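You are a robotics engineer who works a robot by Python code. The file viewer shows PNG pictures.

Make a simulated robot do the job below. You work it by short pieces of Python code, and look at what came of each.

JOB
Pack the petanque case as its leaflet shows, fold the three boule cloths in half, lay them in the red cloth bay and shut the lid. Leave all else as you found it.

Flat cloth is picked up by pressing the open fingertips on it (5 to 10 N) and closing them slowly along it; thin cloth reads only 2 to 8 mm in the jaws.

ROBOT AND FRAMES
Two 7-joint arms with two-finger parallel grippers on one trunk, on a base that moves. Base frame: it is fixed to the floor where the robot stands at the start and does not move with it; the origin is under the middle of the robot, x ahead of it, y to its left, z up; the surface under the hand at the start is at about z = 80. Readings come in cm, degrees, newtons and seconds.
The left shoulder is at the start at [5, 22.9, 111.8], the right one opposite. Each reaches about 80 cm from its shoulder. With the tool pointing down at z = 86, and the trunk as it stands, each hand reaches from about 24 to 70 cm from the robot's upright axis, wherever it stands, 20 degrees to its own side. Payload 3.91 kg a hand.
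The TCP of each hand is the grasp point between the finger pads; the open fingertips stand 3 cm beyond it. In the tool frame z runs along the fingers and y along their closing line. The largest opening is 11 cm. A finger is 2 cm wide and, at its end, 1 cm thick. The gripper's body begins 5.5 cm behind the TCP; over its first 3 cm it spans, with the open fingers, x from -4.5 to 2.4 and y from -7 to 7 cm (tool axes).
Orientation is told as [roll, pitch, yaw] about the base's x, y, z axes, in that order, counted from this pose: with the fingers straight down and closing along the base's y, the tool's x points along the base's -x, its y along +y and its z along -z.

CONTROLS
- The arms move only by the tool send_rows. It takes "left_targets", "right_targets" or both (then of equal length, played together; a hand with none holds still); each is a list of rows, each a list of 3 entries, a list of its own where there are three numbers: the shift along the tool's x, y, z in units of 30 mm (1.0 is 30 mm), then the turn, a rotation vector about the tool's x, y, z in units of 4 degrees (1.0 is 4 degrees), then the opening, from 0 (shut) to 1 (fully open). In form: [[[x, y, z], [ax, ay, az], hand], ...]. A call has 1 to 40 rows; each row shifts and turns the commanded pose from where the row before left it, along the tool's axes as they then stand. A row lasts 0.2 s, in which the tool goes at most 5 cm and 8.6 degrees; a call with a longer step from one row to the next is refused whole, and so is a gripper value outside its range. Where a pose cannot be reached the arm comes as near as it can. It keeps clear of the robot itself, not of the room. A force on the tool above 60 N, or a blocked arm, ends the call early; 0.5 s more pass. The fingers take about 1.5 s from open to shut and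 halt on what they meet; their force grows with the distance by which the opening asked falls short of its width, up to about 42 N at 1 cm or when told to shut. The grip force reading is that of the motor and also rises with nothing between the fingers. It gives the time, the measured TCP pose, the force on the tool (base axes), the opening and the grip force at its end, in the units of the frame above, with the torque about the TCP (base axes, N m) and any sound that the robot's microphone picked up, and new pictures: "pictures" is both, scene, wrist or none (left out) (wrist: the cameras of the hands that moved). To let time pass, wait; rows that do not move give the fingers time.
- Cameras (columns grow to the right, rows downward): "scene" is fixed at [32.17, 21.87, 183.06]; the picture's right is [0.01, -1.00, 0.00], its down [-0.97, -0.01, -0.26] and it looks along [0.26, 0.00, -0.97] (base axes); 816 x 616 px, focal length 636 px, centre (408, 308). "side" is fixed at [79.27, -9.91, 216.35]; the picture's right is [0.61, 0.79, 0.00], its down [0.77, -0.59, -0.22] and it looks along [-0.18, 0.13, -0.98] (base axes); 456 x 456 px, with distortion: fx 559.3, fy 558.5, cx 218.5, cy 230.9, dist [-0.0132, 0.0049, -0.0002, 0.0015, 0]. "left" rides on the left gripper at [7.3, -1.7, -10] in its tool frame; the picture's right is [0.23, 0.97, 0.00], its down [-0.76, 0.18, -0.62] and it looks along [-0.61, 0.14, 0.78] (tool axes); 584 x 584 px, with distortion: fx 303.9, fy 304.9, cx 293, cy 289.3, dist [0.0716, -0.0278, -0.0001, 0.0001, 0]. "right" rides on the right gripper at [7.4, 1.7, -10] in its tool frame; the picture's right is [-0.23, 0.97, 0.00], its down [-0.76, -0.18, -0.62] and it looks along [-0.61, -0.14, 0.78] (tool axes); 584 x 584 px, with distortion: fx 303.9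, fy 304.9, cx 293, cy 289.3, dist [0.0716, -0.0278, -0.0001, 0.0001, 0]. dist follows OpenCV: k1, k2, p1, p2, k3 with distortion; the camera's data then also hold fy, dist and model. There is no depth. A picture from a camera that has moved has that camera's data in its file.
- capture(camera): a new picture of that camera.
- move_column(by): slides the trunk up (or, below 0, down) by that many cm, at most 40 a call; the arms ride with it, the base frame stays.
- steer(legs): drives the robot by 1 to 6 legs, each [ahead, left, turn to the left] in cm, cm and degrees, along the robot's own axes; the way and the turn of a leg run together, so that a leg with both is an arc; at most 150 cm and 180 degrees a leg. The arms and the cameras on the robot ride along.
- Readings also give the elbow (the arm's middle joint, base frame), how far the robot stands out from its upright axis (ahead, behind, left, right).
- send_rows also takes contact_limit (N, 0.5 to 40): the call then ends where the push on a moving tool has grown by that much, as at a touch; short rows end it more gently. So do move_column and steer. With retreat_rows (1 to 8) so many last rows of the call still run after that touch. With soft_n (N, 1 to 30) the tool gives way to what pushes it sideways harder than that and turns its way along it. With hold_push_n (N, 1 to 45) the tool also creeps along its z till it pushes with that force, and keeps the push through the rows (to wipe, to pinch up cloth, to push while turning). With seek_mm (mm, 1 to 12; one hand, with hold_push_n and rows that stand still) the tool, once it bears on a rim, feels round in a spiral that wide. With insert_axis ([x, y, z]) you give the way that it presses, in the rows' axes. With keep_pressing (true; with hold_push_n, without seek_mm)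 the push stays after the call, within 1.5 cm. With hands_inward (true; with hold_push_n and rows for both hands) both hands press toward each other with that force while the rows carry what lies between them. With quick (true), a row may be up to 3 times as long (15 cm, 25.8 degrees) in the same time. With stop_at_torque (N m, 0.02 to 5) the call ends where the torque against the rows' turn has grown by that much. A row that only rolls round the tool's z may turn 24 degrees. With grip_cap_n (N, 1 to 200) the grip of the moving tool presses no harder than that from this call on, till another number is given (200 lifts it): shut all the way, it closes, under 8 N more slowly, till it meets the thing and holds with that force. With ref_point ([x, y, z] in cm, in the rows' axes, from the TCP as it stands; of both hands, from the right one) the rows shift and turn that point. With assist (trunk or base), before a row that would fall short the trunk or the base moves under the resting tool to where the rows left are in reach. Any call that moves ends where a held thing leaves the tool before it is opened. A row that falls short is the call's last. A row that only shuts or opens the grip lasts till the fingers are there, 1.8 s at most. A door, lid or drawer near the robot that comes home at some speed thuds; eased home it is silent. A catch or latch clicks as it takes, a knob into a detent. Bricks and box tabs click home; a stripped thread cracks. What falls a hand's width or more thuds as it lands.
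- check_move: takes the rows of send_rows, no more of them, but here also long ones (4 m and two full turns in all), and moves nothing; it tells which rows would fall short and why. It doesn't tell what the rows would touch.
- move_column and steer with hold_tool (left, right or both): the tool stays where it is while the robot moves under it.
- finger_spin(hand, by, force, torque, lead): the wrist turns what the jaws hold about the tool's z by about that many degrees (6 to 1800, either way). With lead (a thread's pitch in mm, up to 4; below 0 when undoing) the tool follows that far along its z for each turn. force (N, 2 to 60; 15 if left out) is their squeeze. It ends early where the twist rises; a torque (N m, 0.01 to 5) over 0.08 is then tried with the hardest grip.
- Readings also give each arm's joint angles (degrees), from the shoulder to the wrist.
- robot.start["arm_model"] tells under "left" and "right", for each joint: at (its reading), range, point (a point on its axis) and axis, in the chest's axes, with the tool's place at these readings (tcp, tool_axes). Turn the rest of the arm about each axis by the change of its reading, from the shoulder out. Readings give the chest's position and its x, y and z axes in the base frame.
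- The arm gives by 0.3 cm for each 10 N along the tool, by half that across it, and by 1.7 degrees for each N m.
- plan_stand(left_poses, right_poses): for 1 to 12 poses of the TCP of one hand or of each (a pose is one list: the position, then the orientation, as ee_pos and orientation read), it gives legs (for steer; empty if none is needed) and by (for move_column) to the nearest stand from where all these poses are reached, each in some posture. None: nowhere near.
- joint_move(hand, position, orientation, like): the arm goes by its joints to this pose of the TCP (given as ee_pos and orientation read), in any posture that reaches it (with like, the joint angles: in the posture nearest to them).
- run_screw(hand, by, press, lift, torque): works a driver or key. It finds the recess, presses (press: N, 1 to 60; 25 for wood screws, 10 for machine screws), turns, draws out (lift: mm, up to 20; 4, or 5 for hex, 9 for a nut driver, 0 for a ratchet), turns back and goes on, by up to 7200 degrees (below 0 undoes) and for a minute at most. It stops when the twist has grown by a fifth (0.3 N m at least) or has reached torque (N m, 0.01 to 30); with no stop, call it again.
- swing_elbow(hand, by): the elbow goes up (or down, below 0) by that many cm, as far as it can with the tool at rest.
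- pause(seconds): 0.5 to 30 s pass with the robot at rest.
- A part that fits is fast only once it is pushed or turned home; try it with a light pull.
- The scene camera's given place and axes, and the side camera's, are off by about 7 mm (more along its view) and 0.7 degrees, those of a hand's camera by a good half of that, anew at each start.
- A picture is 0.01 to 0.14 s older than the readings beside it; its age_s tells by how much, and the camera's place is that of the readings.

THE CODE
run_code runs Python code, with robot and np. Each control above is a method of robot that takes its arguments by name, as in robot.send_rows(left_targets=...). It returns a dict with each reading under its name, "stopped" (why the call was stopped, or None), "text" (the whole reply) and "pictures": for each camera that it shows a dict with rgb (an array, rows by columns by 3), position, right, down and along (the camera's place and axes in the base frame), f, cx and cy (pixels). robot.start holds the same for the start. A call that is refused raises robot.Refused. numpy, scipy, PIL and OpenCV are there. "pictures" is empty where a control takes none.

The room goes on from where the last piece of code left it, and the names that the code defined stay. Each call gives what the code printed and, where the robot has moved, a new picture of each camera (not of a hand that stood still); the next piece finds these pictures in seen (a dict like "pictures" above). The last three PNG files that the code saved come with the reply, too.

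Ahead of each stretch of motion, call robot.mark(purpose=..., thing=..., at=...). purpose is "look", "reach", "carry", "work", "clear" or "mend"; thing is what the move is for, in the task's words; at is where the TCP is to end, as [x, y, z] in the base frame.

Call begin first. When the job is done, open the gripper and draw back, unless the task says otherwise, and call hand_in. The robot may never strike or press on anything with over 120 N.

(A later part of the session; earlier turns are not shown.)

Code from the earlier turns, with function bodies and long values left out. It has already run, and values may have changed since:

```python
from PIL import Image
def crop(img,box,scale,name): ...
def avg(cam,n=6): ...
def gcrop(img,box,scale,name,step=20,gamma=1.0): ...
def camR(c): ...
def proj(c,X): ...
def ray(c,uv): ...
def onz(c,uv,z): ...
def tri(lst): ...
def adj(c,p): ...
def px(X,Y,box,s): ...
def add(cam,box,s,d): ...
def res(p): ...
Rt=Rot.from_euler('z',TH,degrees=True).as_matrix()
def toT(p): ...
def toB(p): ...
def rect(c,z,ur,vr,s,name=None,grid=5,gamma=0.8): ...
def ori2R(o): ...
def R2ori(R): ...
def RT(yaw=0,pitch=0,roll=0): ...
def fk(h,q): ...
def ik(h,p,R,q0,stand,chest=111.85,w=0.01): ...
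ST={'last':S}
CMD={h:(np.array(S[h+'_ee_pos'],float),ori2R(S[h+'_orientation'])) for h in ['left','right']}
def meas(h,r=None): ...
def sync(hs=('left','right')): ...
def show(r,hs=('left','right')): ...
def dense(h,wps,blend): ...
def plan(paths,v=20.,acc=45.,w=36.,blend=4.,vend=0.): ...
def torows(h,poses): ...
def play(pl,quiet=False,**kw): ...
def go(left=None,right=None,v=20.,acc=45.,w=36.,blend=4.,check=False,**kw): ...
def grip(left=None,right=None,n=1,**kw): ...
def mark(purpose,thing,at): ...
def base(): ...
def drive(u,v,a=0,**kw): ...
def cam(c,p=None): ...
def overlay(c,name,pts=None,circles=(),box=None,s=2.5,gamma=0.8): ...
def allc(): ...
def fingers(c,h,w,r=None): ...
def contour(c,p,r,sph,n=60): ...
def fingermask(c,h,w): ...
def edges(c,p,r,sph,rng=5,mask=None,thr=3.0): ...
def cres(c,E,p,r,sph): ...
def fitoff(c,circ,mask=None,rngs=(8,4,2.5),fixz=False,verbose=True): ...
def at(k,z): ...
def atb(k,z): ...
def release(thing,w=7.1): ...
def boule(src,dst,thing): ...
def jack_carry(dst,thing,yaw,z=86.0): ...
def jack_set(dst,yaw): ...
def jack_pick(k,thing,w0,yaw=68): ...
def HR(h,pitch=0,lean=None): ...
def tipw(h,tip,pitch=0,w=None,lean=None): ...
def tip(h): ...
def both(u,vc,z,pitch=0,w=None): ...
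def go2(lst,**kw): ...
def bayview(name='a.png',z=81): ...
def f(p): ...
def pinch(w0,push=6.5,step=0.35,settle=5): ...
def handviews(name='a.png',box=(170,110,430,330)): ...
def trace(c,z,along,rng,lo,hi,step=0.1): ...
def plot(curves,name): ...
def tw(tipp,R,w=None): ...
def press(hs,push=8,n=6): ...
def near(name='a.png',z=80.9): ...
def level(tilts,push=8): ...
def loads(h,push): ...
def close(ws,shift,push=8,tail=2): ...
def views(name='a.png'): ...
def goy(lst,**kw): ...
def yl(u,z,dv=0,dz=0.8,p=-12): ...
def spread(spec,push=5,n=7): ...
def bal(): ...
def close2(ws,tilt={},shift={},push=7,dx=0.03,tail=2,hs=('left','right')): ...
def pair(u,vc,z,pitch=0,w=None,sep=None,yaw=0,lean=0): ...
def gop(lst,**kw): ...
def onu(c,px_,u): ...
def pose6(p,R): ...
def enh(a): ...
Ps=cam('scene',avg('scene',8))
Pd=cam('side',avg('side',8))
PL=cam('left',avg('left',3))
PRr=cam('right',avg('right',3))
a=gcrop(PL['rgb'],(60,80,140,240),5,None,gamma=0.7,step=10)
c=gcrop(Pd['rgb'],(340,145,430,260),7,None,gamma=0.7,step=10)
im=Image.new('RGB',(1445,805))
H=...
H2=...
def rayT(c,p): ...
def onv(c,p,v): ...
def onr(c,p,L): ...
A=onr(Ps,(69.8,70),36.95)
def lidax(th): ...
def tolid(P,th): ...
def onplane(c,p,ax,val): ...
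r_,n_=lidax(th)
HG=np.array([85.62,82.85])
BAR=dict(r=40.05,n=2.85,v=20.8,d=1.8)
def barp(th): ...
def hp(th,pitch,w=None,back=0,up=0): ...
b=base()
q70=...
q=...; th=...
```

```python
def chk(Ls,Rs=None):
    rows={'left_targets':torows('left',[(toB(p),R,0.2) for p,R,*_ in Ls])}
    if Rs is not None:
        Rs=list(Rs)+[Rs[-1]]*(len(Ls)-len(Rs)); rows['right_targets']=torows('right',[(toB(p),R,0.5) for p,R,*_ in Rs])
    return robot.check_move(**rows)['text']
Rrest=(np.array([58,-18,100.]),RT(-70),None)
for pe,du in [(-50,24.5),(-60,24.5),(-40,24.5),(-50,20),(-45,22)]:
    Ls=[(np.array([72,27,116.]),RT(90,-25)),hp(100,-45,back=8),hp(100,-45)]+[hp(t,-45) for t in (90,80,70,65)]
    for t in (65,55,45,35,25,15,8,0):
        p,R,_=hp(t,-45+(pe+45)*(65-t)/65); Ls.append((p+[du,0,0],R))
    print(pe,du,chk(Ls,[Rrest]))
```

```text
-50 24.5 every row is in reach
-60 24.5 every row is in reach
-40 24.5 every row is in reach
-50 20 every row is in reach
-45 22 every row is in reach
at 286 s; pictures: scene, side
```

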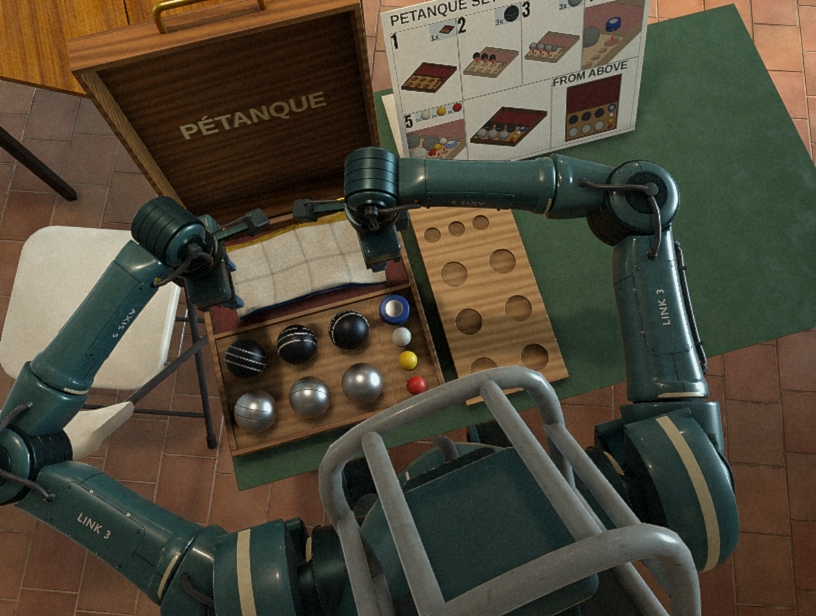

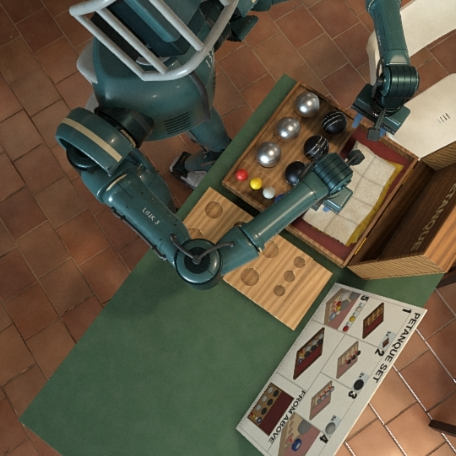

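```python
Lp=[(np.array([73,27,117.]),RT(90,-28),3.2),hp(100.05,-45,2.8,back=6.5)]
Rp=[(np.array([64,-10,100.]),RT(-76),6),(np.array([58,-19,100.]),RT(-70),7)]
r=go(left=Lp,right=Rp,check=True,blend=8)
if 'every row' in r['text']:
    mark('reach','lid handle',Lp[-1][0])
    r=go(left=Lp,right=Rp,v=20,blend=8)
    PL=cam('left',avg('left',3)); gcrop(PL['rgb'],(130,0,450,330),3,'a.png',gamma=0.8,step=20)
    print([proj(PL,toB(np.array([barp(100.05)+[0,dv,0]])))[0].round(1) for dv in (-6,-3,0,3,6)])
```

```text
12 rows: every row is in reach
t 289.1 stopped None base [21.81, 14.69, 16.7] chest 111.57
  left T [ 89.44  20.84 127.69] ori [-45.1   0.   90.3] dcmd [-0.1   0.04  0.03] F [0.8 1.2 0.3] w 2.85 g 0.0 q [115.4, 15.8, -74.3, 56.2, -111.2, 87.5, -51.9]
  right T [ 57.95 -18.98 100.03] ori [  0.3   0.  -70.1] dcmd [-0.05  0.02  0.03] F [ 0.5  0.9 -0.1] w 7.11 g 0.1 q [97.1, 72.0, -81.2, 130.9, -78.1, 100.0, -49.4]
  | left joints allow a turn about the tool's z of: [120.0, -230.0]
  | right joints allow a turn about the tool's z of: [220.0, -120.0]
[array([325.7,  78.1]), array([309.3, 144.2]), array([296.3, 196.2]), array([285.8, 238.4]), array([277. , 273.5])]
at 289 s; pictures: scene, right, left, side, a.png
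```

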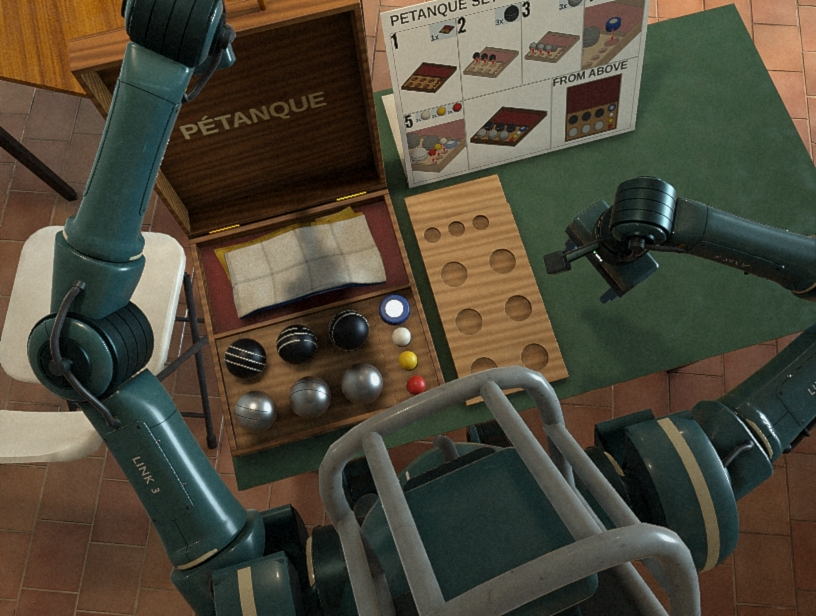

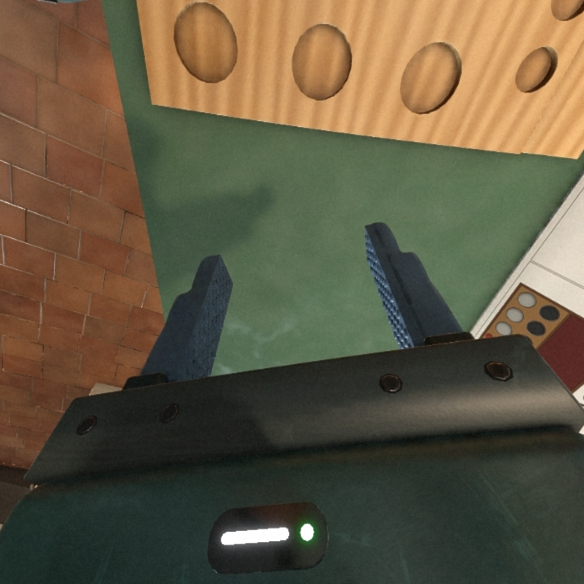

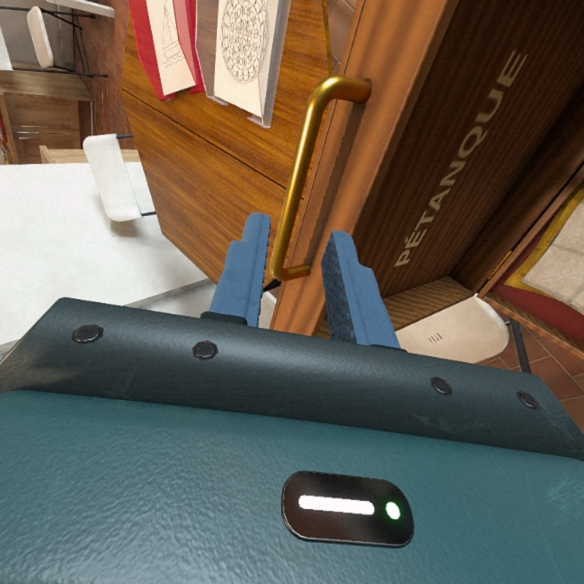

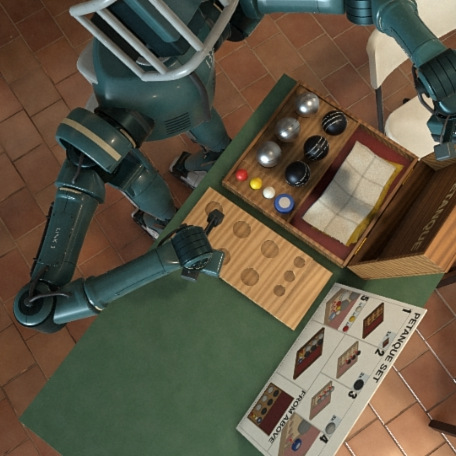

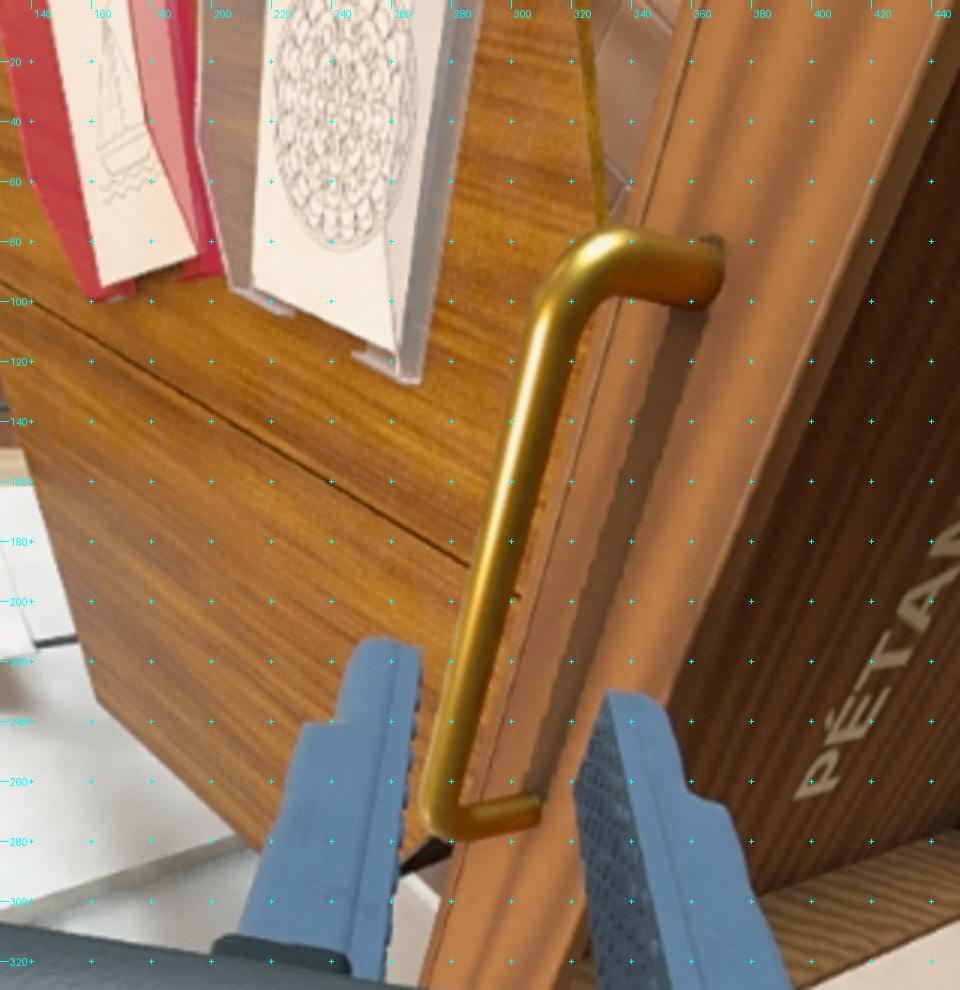

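```python
def lp(r,v,n,th=100.05): r_,n_=lidax(th); return np.array([HG[0],v,HG[1]])+r*r_+n*n_
print('post pred',[proj(PL,toB(np.array([lp(36.95,v,2.85)])))[0].round(1) for v in (14.8,26.8)])
print('rim pred',[proj(PL,toB(np.array([lp(36.95,v,0)])))[0].round(1) for v in (14.8,20.8)],'outer',[proj(PL,toB(np.array([lp(36.95,v,5.26)])))[0].round(1) for v in (14.8,20.8)])
pa=toT(tri([(PL,(366,90.5)),(Ps,(262.3,7.5))])); pb=toT(tri([(PL,(307,270)),(Ps,(163,30.8))]))
print(pa.round(2),pb.round(2),tolid(pa,100.05).round(2),tolid(pb,100.05).round(2))
# bar: intersection of the two viewing planes
def plane(c,p1,p2):
    o,d1=rayT(c,p1); _,d2=rayT(c,p2); n=np.cross(d1,d2); return n/np.linalg.norm(n),o
n1,o1=plane(PL,(305,144),(283,238)); n2,o2=plane(Ps,(170,4.4),(184,1.0))
X=np.linalg.solve(np.array([n1,n2,[0,1,0]]),[n1@o1,n2@o2,23.5]); print('bar',X.round(2),tolid(X,100.05).round(2),n1.round(3),n2.round(3))
for nn in (2.65,2.85,3.05): print(nn,[tolid(onplane(PL,p,lidax(100.05)[1],nn),100.05).round(2) for p in [(305,144),(293,196),(283,238)]])
# where are my own fingertips seen?
p,R=meas('left'); print('tips pred',[proj(PL,np.array([p+R@[1,s*1.42,3]]))[0].round(1) for s in (-1,1)])
```

```text
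post pred [array([367.8,  88. ]), array([309.2, 266.6])]
rim pred [array([407.6, 102.6]), array([361.5, 214.9])] outer [array([339.6,  77.4]), array([311.8, 179.5])]
[ 95.09  14.88 118.47] [ 94.52  26.72 119.23] [36.73 14.88  3.11] [37.37 26.72  2.41]
bar [ 97.85  23.5  119.2 ] [37.92 23.5   5.7 ] [0.765 0.007 0.645] [-0.721 -0.01  -0.693]
2.65 [array([40.52, 17.75,  2.65]), array([40.48, 20.68,  2.65]), array([40.47, 23.59,  2.65])]
2.85 [array([40.35, 17.81,  2.85]), array([40.31, 20.78,  2.85]), array([40.3 , 23.74,  2.85])]
3.05 [array([40.18, 17.87,  3.05]), array([40.15, 20.88,  3.05]), array([40.13, 23.88,  3.05])]
tips pred [array([272.4, 215.7]), array([331.9, 228.7])]
at 289 s; pictures: none, as the robot has not moved
```

```python
BAR['r']=40.2
mark('reach','lid handle',hp(100.05,-45)[0])
r=go(left=[hp(100.05,-45,2.6)],v=8,acc=25)
FL0=toT(r['left_ft_force'])
PL=cam('left',avg('left',2)); gcrop(PL['rgb'],(170,100,430,340),3.5,'a.png',gamma=0.8,step=20)
print([proj(PL,toB(np.array([barp(100.05)+[0,dv,0]])))[0].round(1) for dv in (-5,-3,0,3)])
if not r['stopped'] and np.linalg.norm(FL0)<3:
    r=grip(left=0,n=2,grip_cap_n=20)
```

```text
t 290.7 stopped None base [21.81, 14.69, 16.7] chest 111.57
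  left T [ 94.15  20.78 123.22] ori [-44.9   0.   89.9] dcmd [-0.02 -0.02  0.01] F [1.3 1.  0. ] w 2.55 g 0.1 q [110.8, 11.8, -76.0, 46.6, -112.8, 79.9, -56.5]
  | left joints allow a turn about the tool's z of: [110.0, -240.0]
[array([331.5, 134. ]), array([315.7, 190.1]), array([297.6, 254.4]), array([283.7, 303.3])]
t 292.0 stopped None base [21.81, 14.69, 16.7] chest 111.57
  left T [ 94.11  20.85 123.25] ori [-45.   -0.2  89.7] dcmd [-0.05  0.05  0.04] F [1.6 0.9 0.5] w 0.99 g 25.2 q [110.8, 12.0, -76.0, 46.9, -112.9, 79.9, -56.7]
  | left joints allow a turn about the tool's z of: [110.0, -240.0]
at 292 s; pictures: scene, left, side, a.png
```

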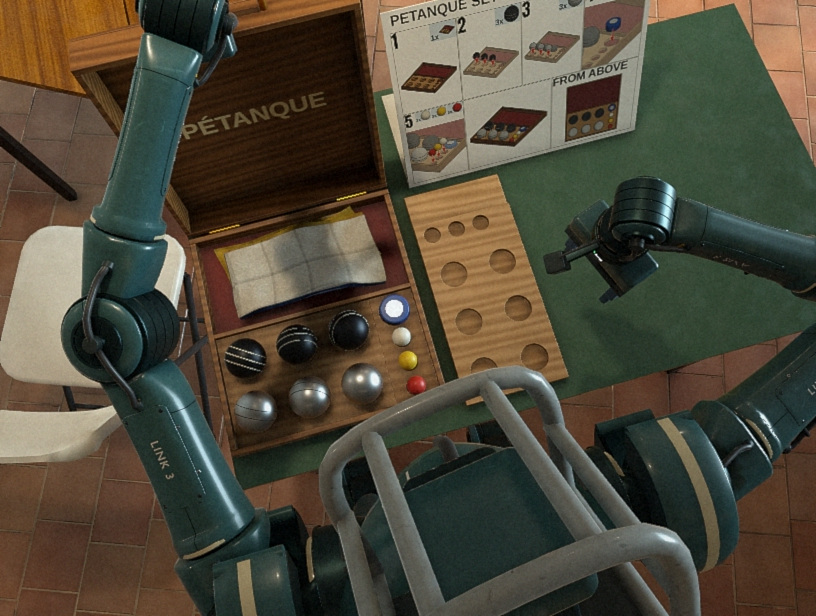

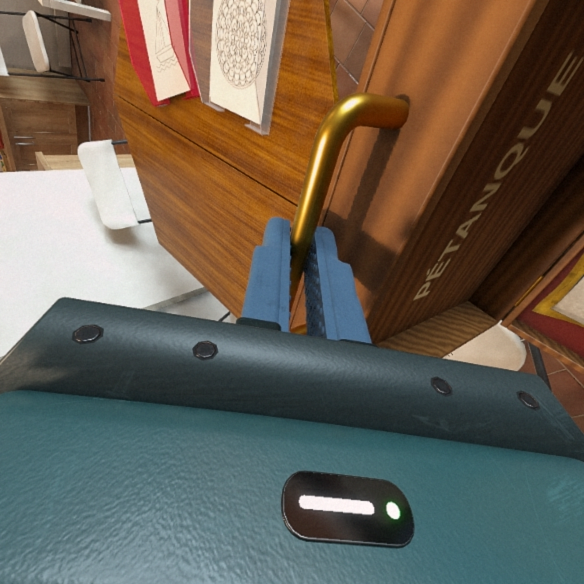

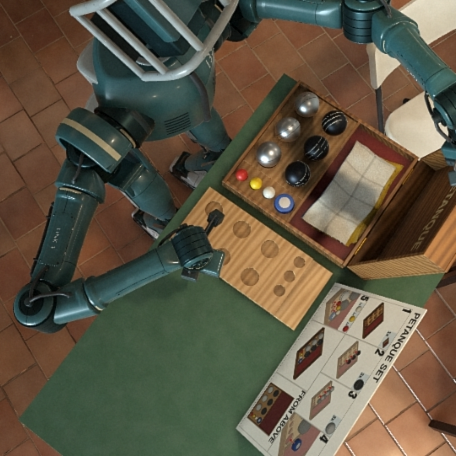

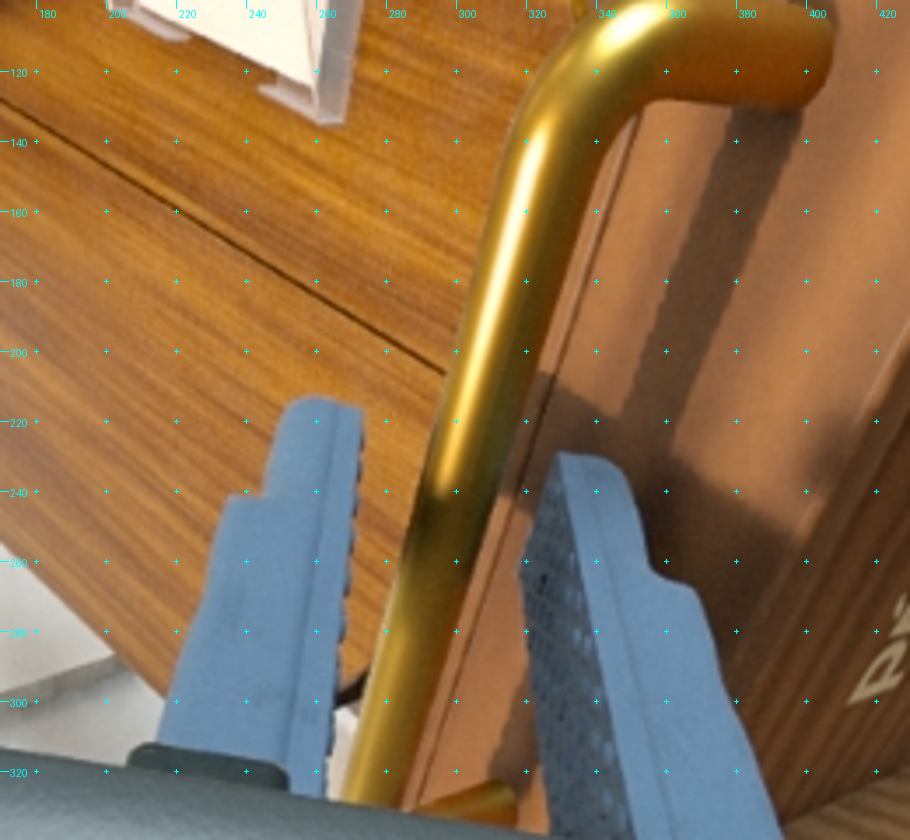

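```python
def arc(t0,t1,p0,p1,v=10,acc=20,**kw):
    n=max(2,int(abs(t0-t1)/1.5)); W=[hp(t0+(t1-t0)*k/n,p0+(p1-p0)*k/n,0) for k in range(1,n+1)]
    r=go(left=W,v=v,acc=acc,blend=0.3,**kw)
    if not kw.get('check'): lidF(t1)
    return r
def lidF(th):
    r=ST['last']; F=toT(r['left_ft_force'])-FL0; r_,n_=lidax(th); print('theta',th,'F radial %.1f tangential(open +) %.1f v %.1f'%(F@r_,F@n_,F[1]),'torque',toT(r['left_torque']).round(2),'w',r['left_gripper_width'])
mark('work','lid',hp(66,-45)[0])
r=arc(100.05,84,-45,-45)
```

```text
t 294.2 stopped None base [21.8, 14.69, 16.7] chest 111.57
  left T [ 82.79  20.83 124.51] ori [-45.4  -0.3  89.7] dcmd [-0.19  0.03  0.11] F [1.8 1.6 2.6] w 0.97 g 24.8 q [113.1, 26.9, -73.8, 82.6, -110.2, 92.6, -38.2]
  | left joints allow a turn about the tool's z of: [130.0, -220.0]
theta 84 F radial 2.5 tangential(open +) 0.8 v 0.6 torque [-0.02  0.04 -0.19] w 0.97
at 294 s; pictures: scene, left, side
```

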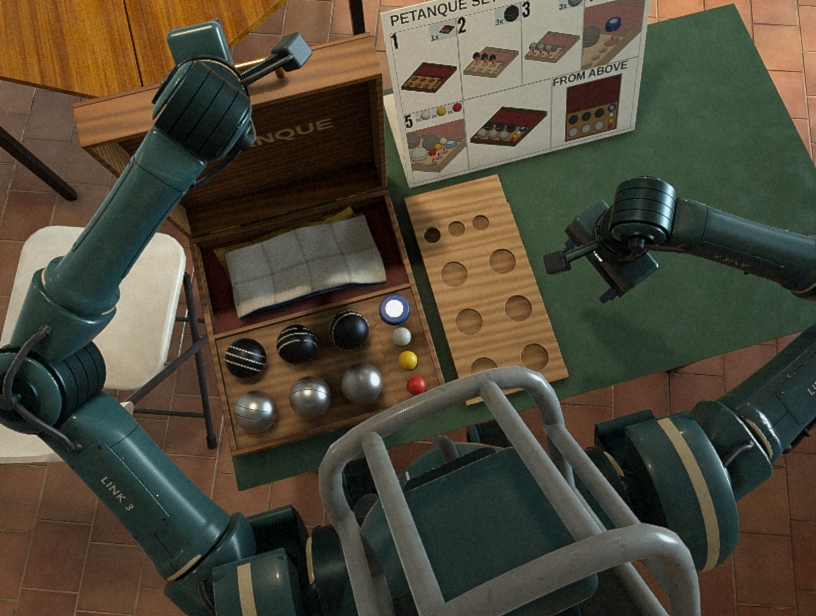

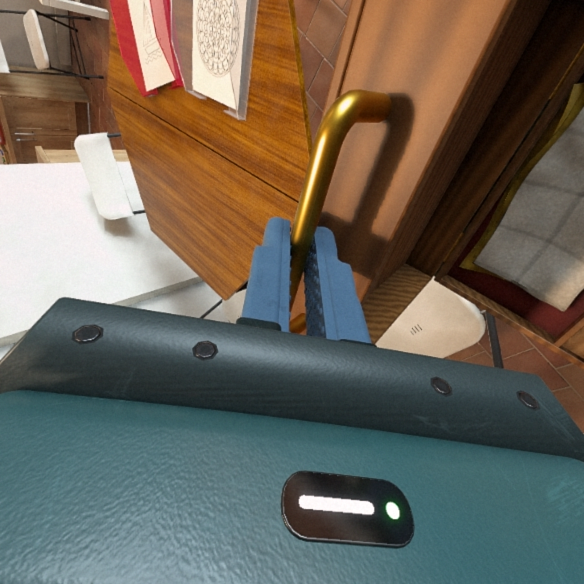

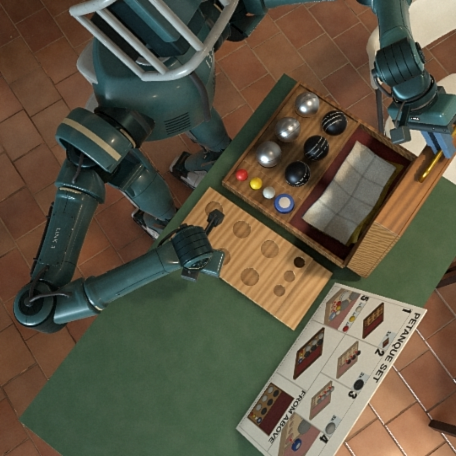

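```python
r=arc(84,66,-45,-47)
PL=cam('left',avg('left',2)); gcrop(PL['rgb'],(170,60,430,340),3,'a.png',gamma=0.8,step=20)
print([proj(PL,toB(np.array([barp(66)+[0,dv,0]])))[0].round(1) for dv in (-5,-3,0,3)],'post',proj(PL,toB(np.array([lp(36.95,14.8,2.85,66)])))[0].round(1))
```

```text
t 296.5 stopped None base [21.8, 14.69, 16.7] chest 111.62
  left T [ 70.46  20.81 122.01] ori [-47.   -0.1  90. ] dcmd [-0.09  0.01  0.05] F [ 1.2  1.5 -0.4] w 0.97 g 24.9 q [115.2, 37.1, -71.2, 113.3, -104.0, 101.2, -18.4]
  | left joints allow a turn about the tool's z of: [150.0, -190.0]
theta 66 F radial -0.3 tangential(open +) -0.3 v 0.6 torque [ 0.11  0.12 -0.12] w 0.97
[array([331.1, 132.4]), array([315.3, 188.5]), array([297.3, 252.8]), array([283.5, 301.7])] post [361.5  96.3]
at 296 s; pictures: scene, left, side, a.png
```

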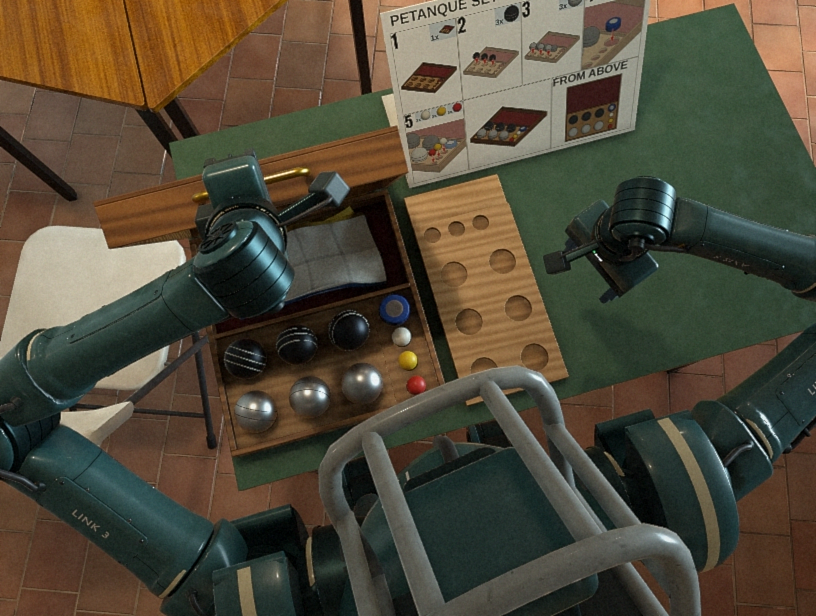

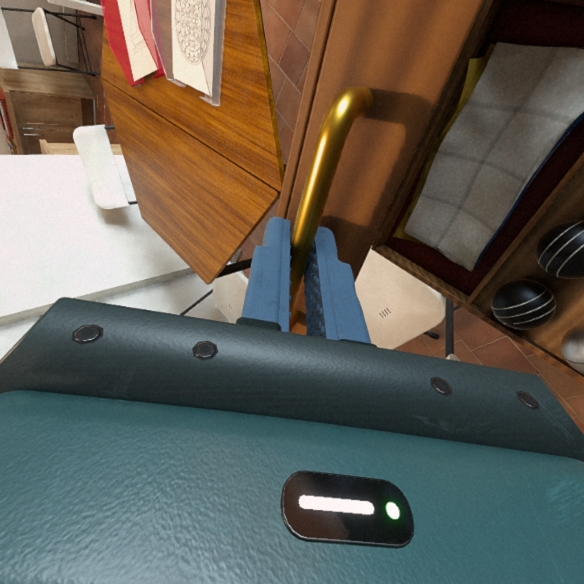

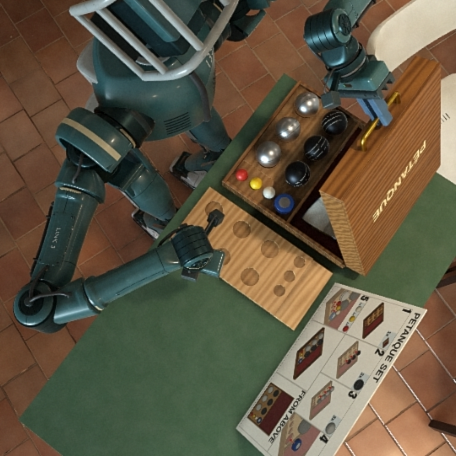

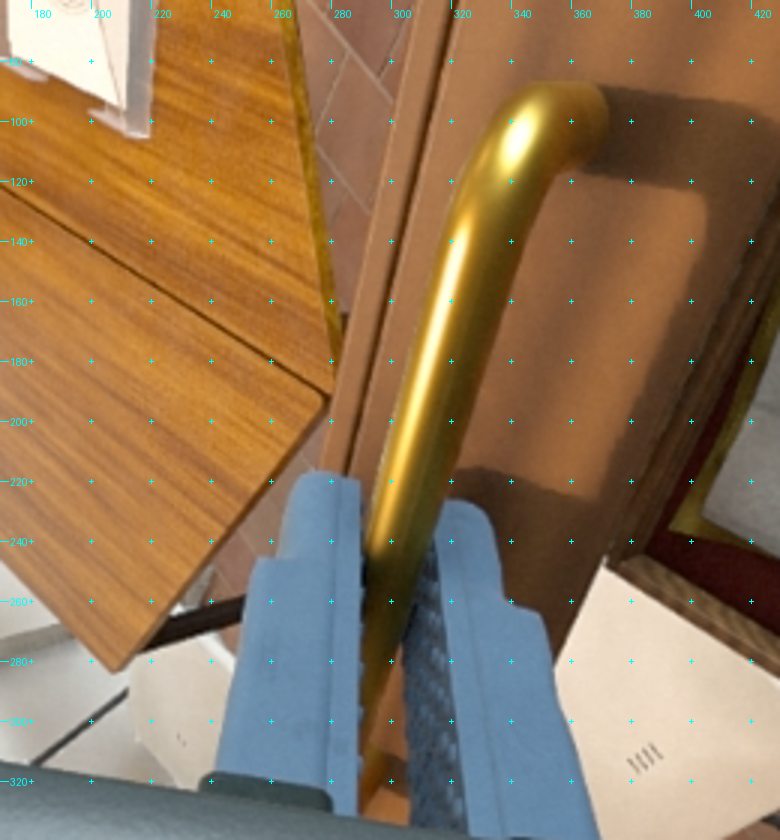

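```python
mark('work','lid',hp(66,-47)[0])
keep=CMD['left']
r=robot.steer(legs=[[-22.,0.,0.]],hold_tool='left'); ST['last']=r; sync(); show(r); lidF(66); print(base(), 'hand off arc',(toT(meas('left')[0])-hp(66,-47)[0]).round(2))
```

```text
t 301.2 stopped None base [0.83, 8.1, 16.6] chest 111.61
  left T [ 70.61  20.75 121.94] ori [-46.9  -0.2  89.8] dcmd [0. 0. 0.] F [ 0.2 -1.   0.6] w 0.97 g 24.7 q [109.3, 17.8, -77.3, 59.6, -114.2, 79.8, -49.5]
  right T [ 36.15 -19.13 100.01] ori [  0.3   0.  -70.1] dcmd [0. 0. 0.] F [ 0.6  0.5 -0.1] w 7.11 g 0.0 q [97.1, 72.0, -81.3, 130.9, -78.2, 100.0, -49.3]
theta 66 F radial 1.0 tangential(open +) -0.8 v -2.0 torque [-0.07  0.19 -0.22] w 0.97
[3.0831964  7.53609978 0.2       ] hand off arc [ 0.05 -0.05 -0.02]
at 301 s; pictures: scene, right, side
```

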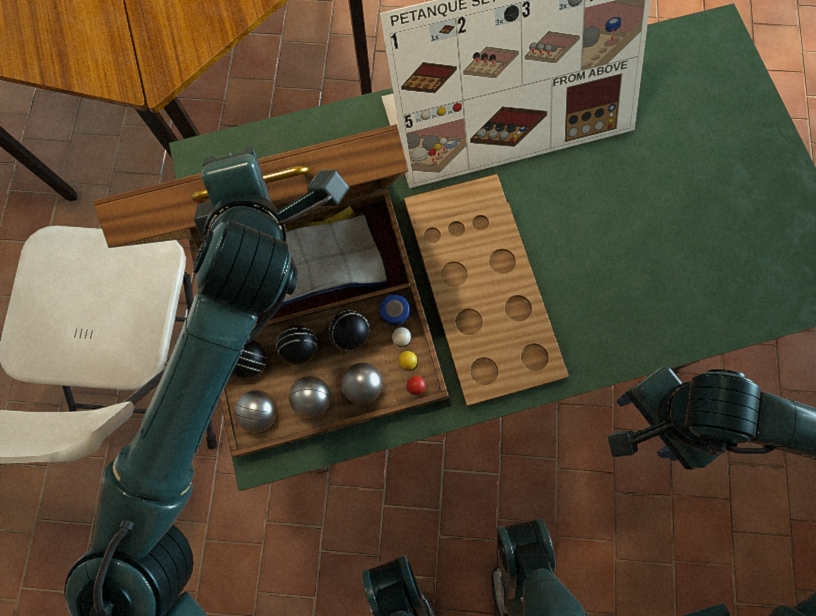

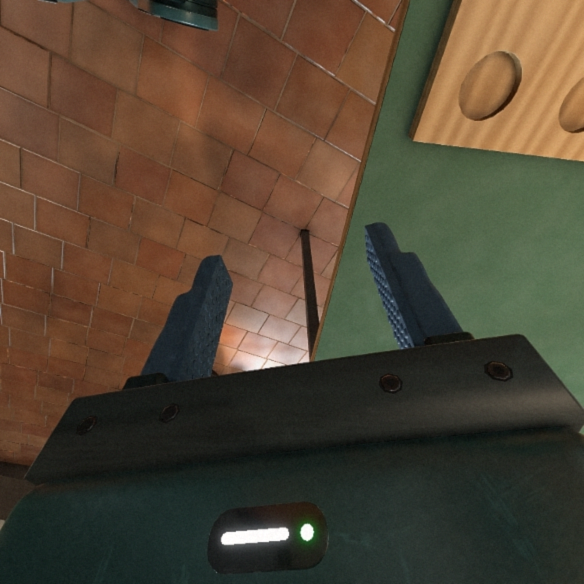

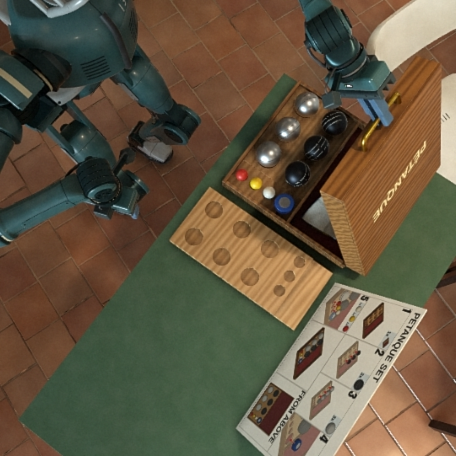

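```python
Ls=[hp(t,-47-5*(66-t)/66) for t in (60,50,40,30,22,15,8,4,0)]+[hp(0,-52,back=8)]
t=chk(Ls); print(t)
if 'every row' in t:
    mark('work','lid',hp(0,-52)[0])
    r=arc(66,22,-47,-50.3,v=11)
    PL=cam('left',avg('left',2)); gcrop(PL['rgb'],(170,60,430,340),3,'a.png',gamma=0.8,step=20)
    print([proj(PL,toB(np.array([barp(22)+[0,dv,0]])))[0].round(1) for dv in (-5,-3,0,3)],'post',proj(PL,toB(np.array([lp(36.95,14.8,2.85,22)])))[0].round(1))
```

```text
left hand would fall short: row 10 (row 10: joint 4 at its end (1 is at the shoulder); short by 3.7 cm and 0.0 degrees; the last pose is in reach with the trunk moved by 10.0 cm; with assist the robot looks for a place from which the rows are in reach)
at 301 s; pictures: scene, side
```

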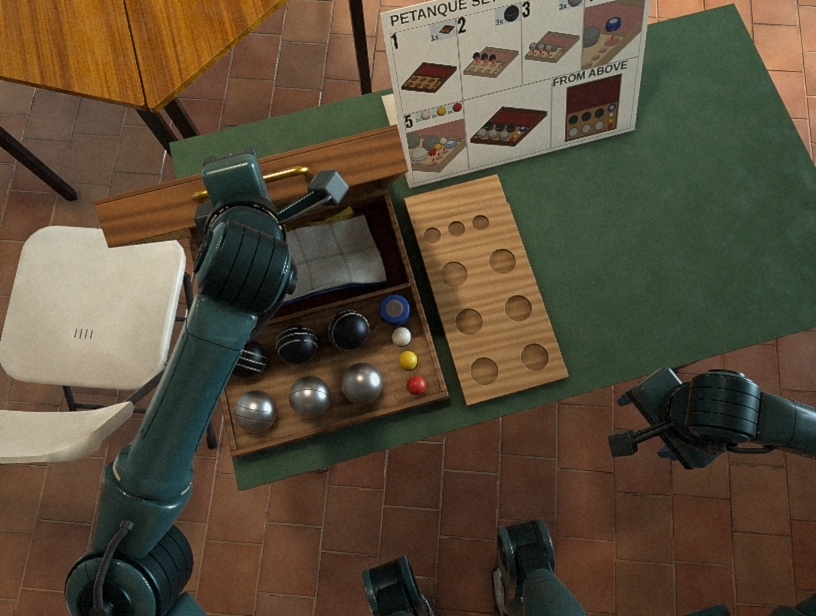

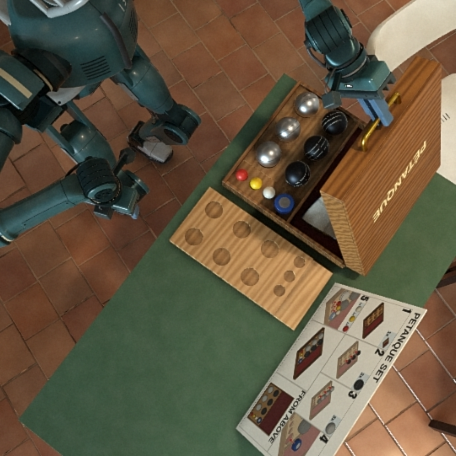

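```python
Ls=[hp(t,-47-3*(66-t)/66) for t in (60,50,40,30,22,15,8,4,0)]+[hp(0,-50,back=3),(np.array([40.5,22,93.]),RT(90,-30)),(np.array([40,30,102.]),RT(80,-5))]
t=chk(Ls); print(t)
if 'every row' in t:
    mark('work','lid',hp(0,-50)[0])
    r=arc(66,22,-47,-49,v=11)
    PL=cam('left',avg('left',2)); gcrop(PL['rgb'],(170,60,430,340),3,'a.png',gamma=0.8,step=20)
    print([proj(PL,toB(np.array([barp(22)+[0,dv,0]])))[0].round(1) for dv in (-5,-3,0,3)],'post',proj(PL,toB(np.array([lp(36.95,14.8,2.85,22)])))[0].round(1))
```

```text
every row is in reach
t 304.9 stopped None base [0.84, 8.1, 16.6] chest 111.61
  left T [ 48.04  20.7  101.66] ori [-48.9   0.3  90.1] dcmd [-0.02 -0.1  -0.07] F [ 0.4 -2.5 -1.5] w 0.97 g 25.5 q [92.0, 43.3, -86.2, 133.7, -134.3, 91.8, -1.7]
  | left joints allow a turn about the tool's z of: [210.0, -210.0]
theta 22 F radial 0.3 tangential(open +) -1.7 v -3.5 torque [-0.11  0.04 -0.19] w 0.97
[array([331.4, 136.6]), array([315.4, 192.3]), array([296.9, 256.2]), array([282.8, 304.9])] post [306.6  84. ]
at 305 s; pictures: scene, left, side, a.png
```

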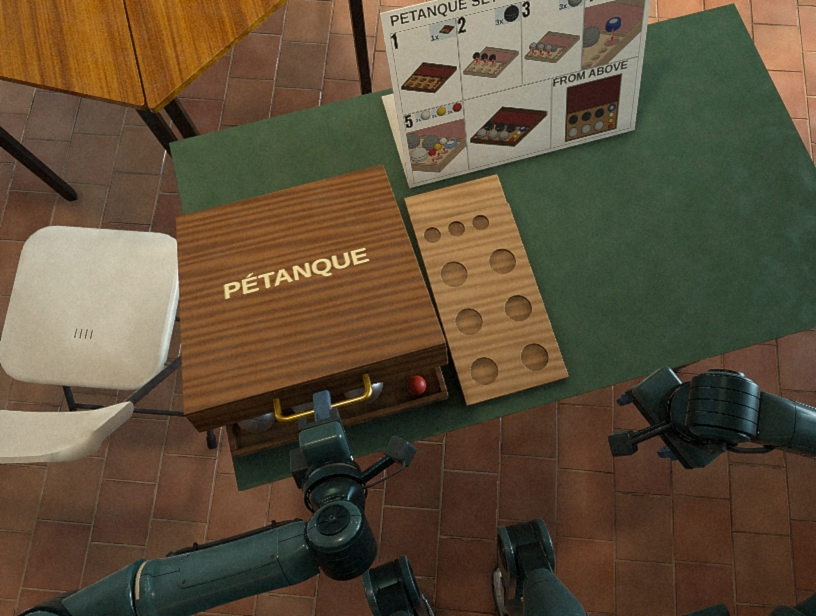

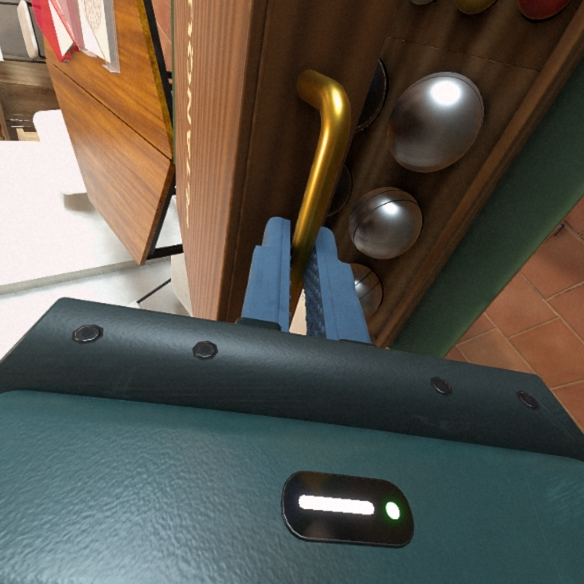

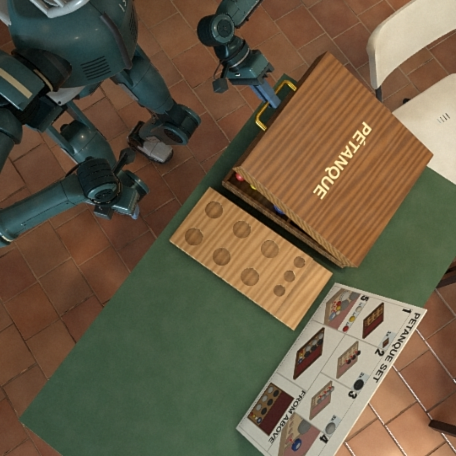

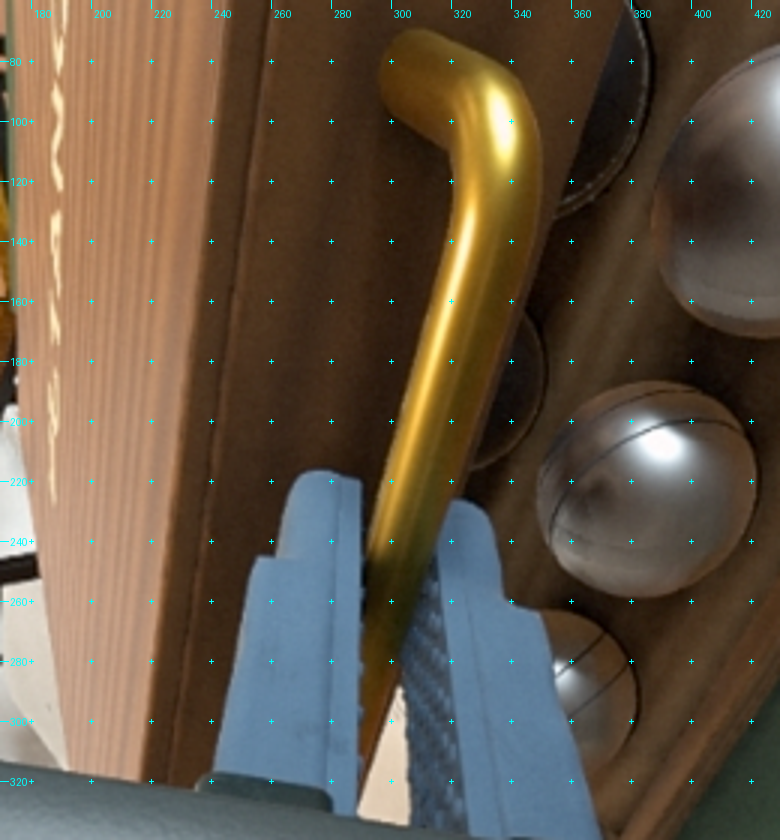

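```python
BAR['v']=20.73
r=arc(22,3,-49,-50,v=9)
if not r['stopped']:
    r=arc(3,-1.2,-50,-50,v=2.0,contact_limit=6)
    p,R=meas('left'); B=toT(p+1.8*R[:,2]); print('bar',B.round(2),'closed would be',barp(0).round(2))
PL=cam('left',avg('left',2)); gcrop(PL['rgb'],(170,0,520,340),3,'a.png',gamma=0.6,step=0)
```

```text
t 307.2 stopped None base [0.84, 8.1, 16.6] chest 111.61
  left T [44.28 20.66 88.94] ori [-49.9   0.3  90.1] dcmd [ 0.04 -0.07 -0.02] F [ 2.2 -2.6 -1.7] w 0.97 g 25.2 q [76.5, 42.5, -102.3, 137.1, -162.1, 90.5, 9.8]
  | left joints allow a turn about the tool's z of: [220.0, -160.0]
theta 3 F radial -1.0 tangential(open +) -1.6 v -3.6 torque [-0.25  0.07 -0.13] w 0.97
t 309.2 stopped stopped in row 7 (left hand): the force on the tool changed by as much as was asked; the commanded pose now lies on the row's line, as far along as the tool got base [0.84, 8.1, 16.6] chest 111.65
  left T [44.08 20.67 87.12] ori [-50.2   0.4  90.1] dcmd [0. 0. 0.] F [ 0.4 -1.9  0.1] w 0.97 g 25.3 q [81.6, 40.3, -112.0, 135.7, -164.1, 87.9, 16.9]
  | left joints allow a turn about the tool's z of: [220.0, -150.0]
  | stopped in row 7 (left hand): the force on the tool changed by as much as was asked; the commanded pose now lies on the row's line, as far along as the tool got
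theta -1.2 F radial 0.9 tangential(open +) 0.1 v -2.8 torque [-0.17  0.08 -0.15] w 0.97
bar [45.46 20.66 85.97] closed would be [45.42 20.73 85.7 ]
at 309 s; pictures: scene, left, side, a.png
```

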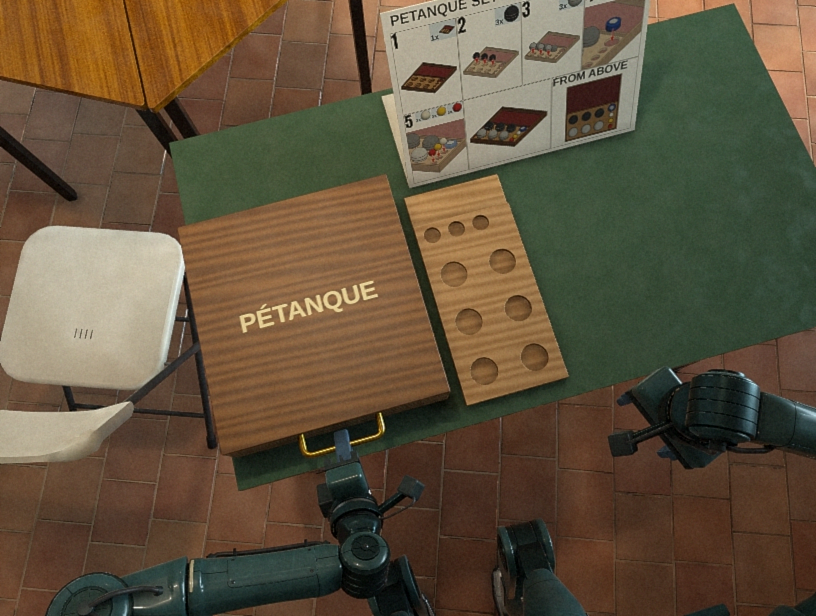

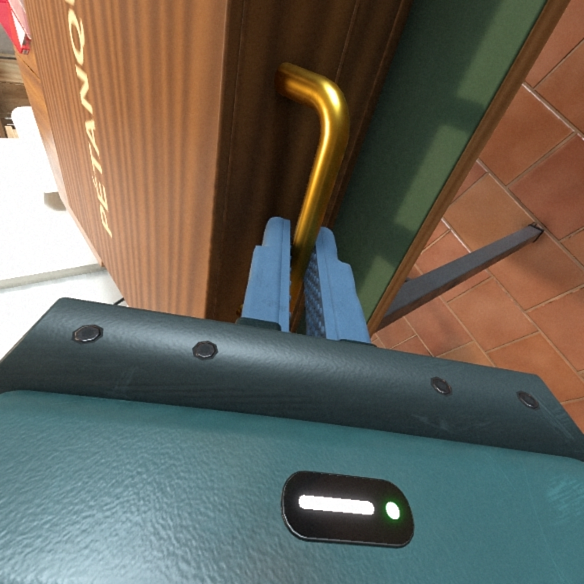

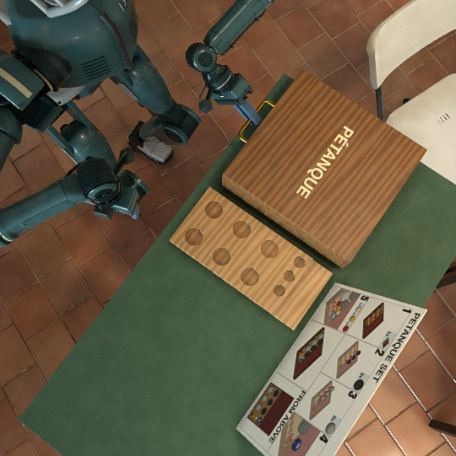

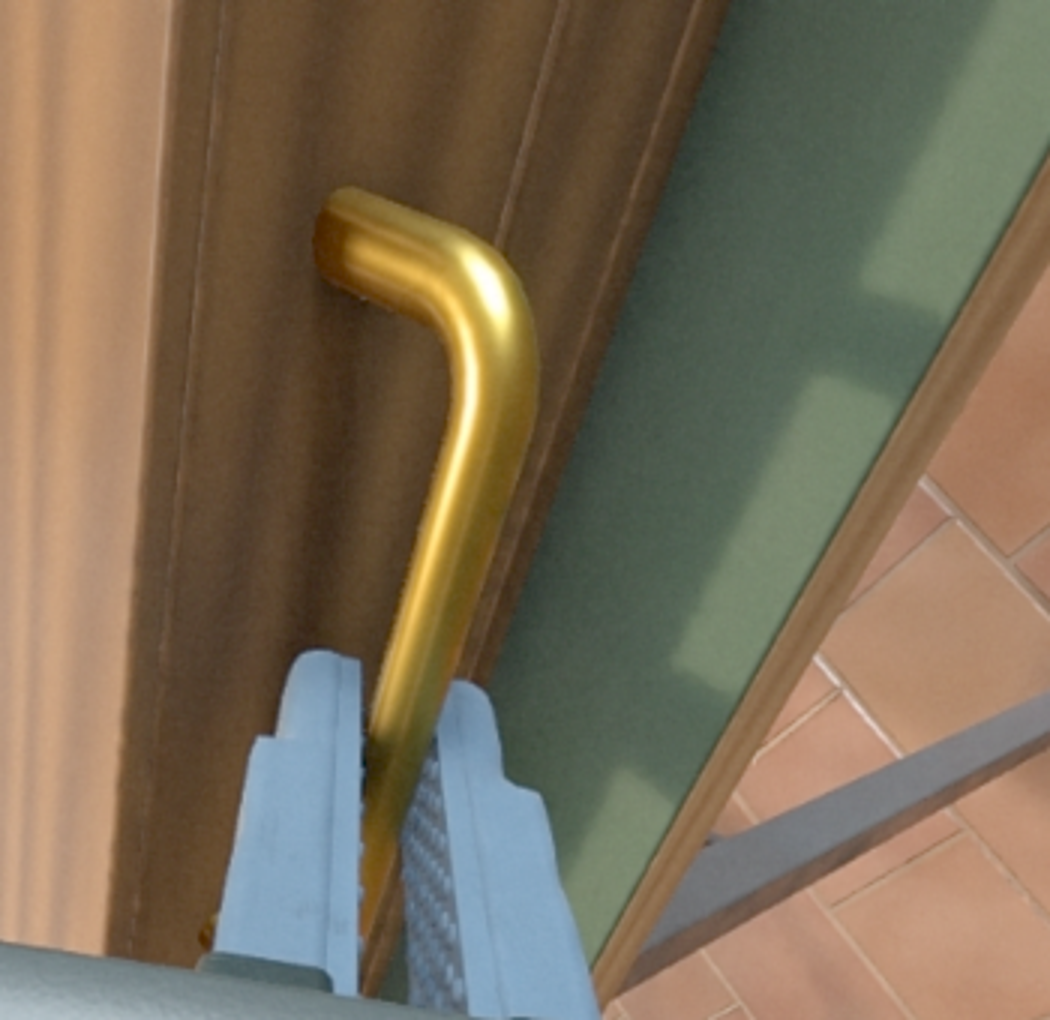

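```python
p,R=meas('left'); pT=toT(p); zT=(Rt.T@R)[:,2]
Lp=[(pT-3.2*zT,R,2.6),(np.array([39.8,23,94.]),RT(90,-30),4),(np.array([38,32,103.]),RT(80,-5),8)]
t=chk(Lp); print(t)
r=go(left=Lp,check=True,v=14,blend=1.5)
if 'every row' in r['text']:
    mark('clear','lid handle',Lp[-1][0])
    r=grip(left=2.6,grip_cap_n=200)
    r=go(left=Lp,v=14,acc=25,blend=1.5)
```

```text
every row is in reach
10 rows: every row is in reach
t 310.0 stopped None base [0.84, 8.11, 16.6] chest 111.65
  left T [44.02 20.8  87.13] ori [-49.9   0.2  90.1] dcmd [-0.06  0.13  0.01] F [ 1.3  1.1 -0.2] w 2.56 g 0.1 q [81.7, 40.5, -111.9, 135.9, -163.6, 87.9, 16.7]
  | left joints allow a turn about the tool's z of: [220.0, -150.0]
t 312.7 stopped None base [0.84, 8.11, 16.6] chest 111.58
  left T [ 38.1   31.91 103.12] ori [-4.5 -1.3 80. ] dcmd [ 0.1  -0.09  0.12] F [0.4 0.4 0. ] w 7.83 g 0.0 q [107.1, 63.8, -86.5, 128.0, -76.7, 98.4, -35.2]
  | left joints allow a turn about the tool's z of: [130.0, -210.0]
at 313 s; pictures: scene, left, side
```

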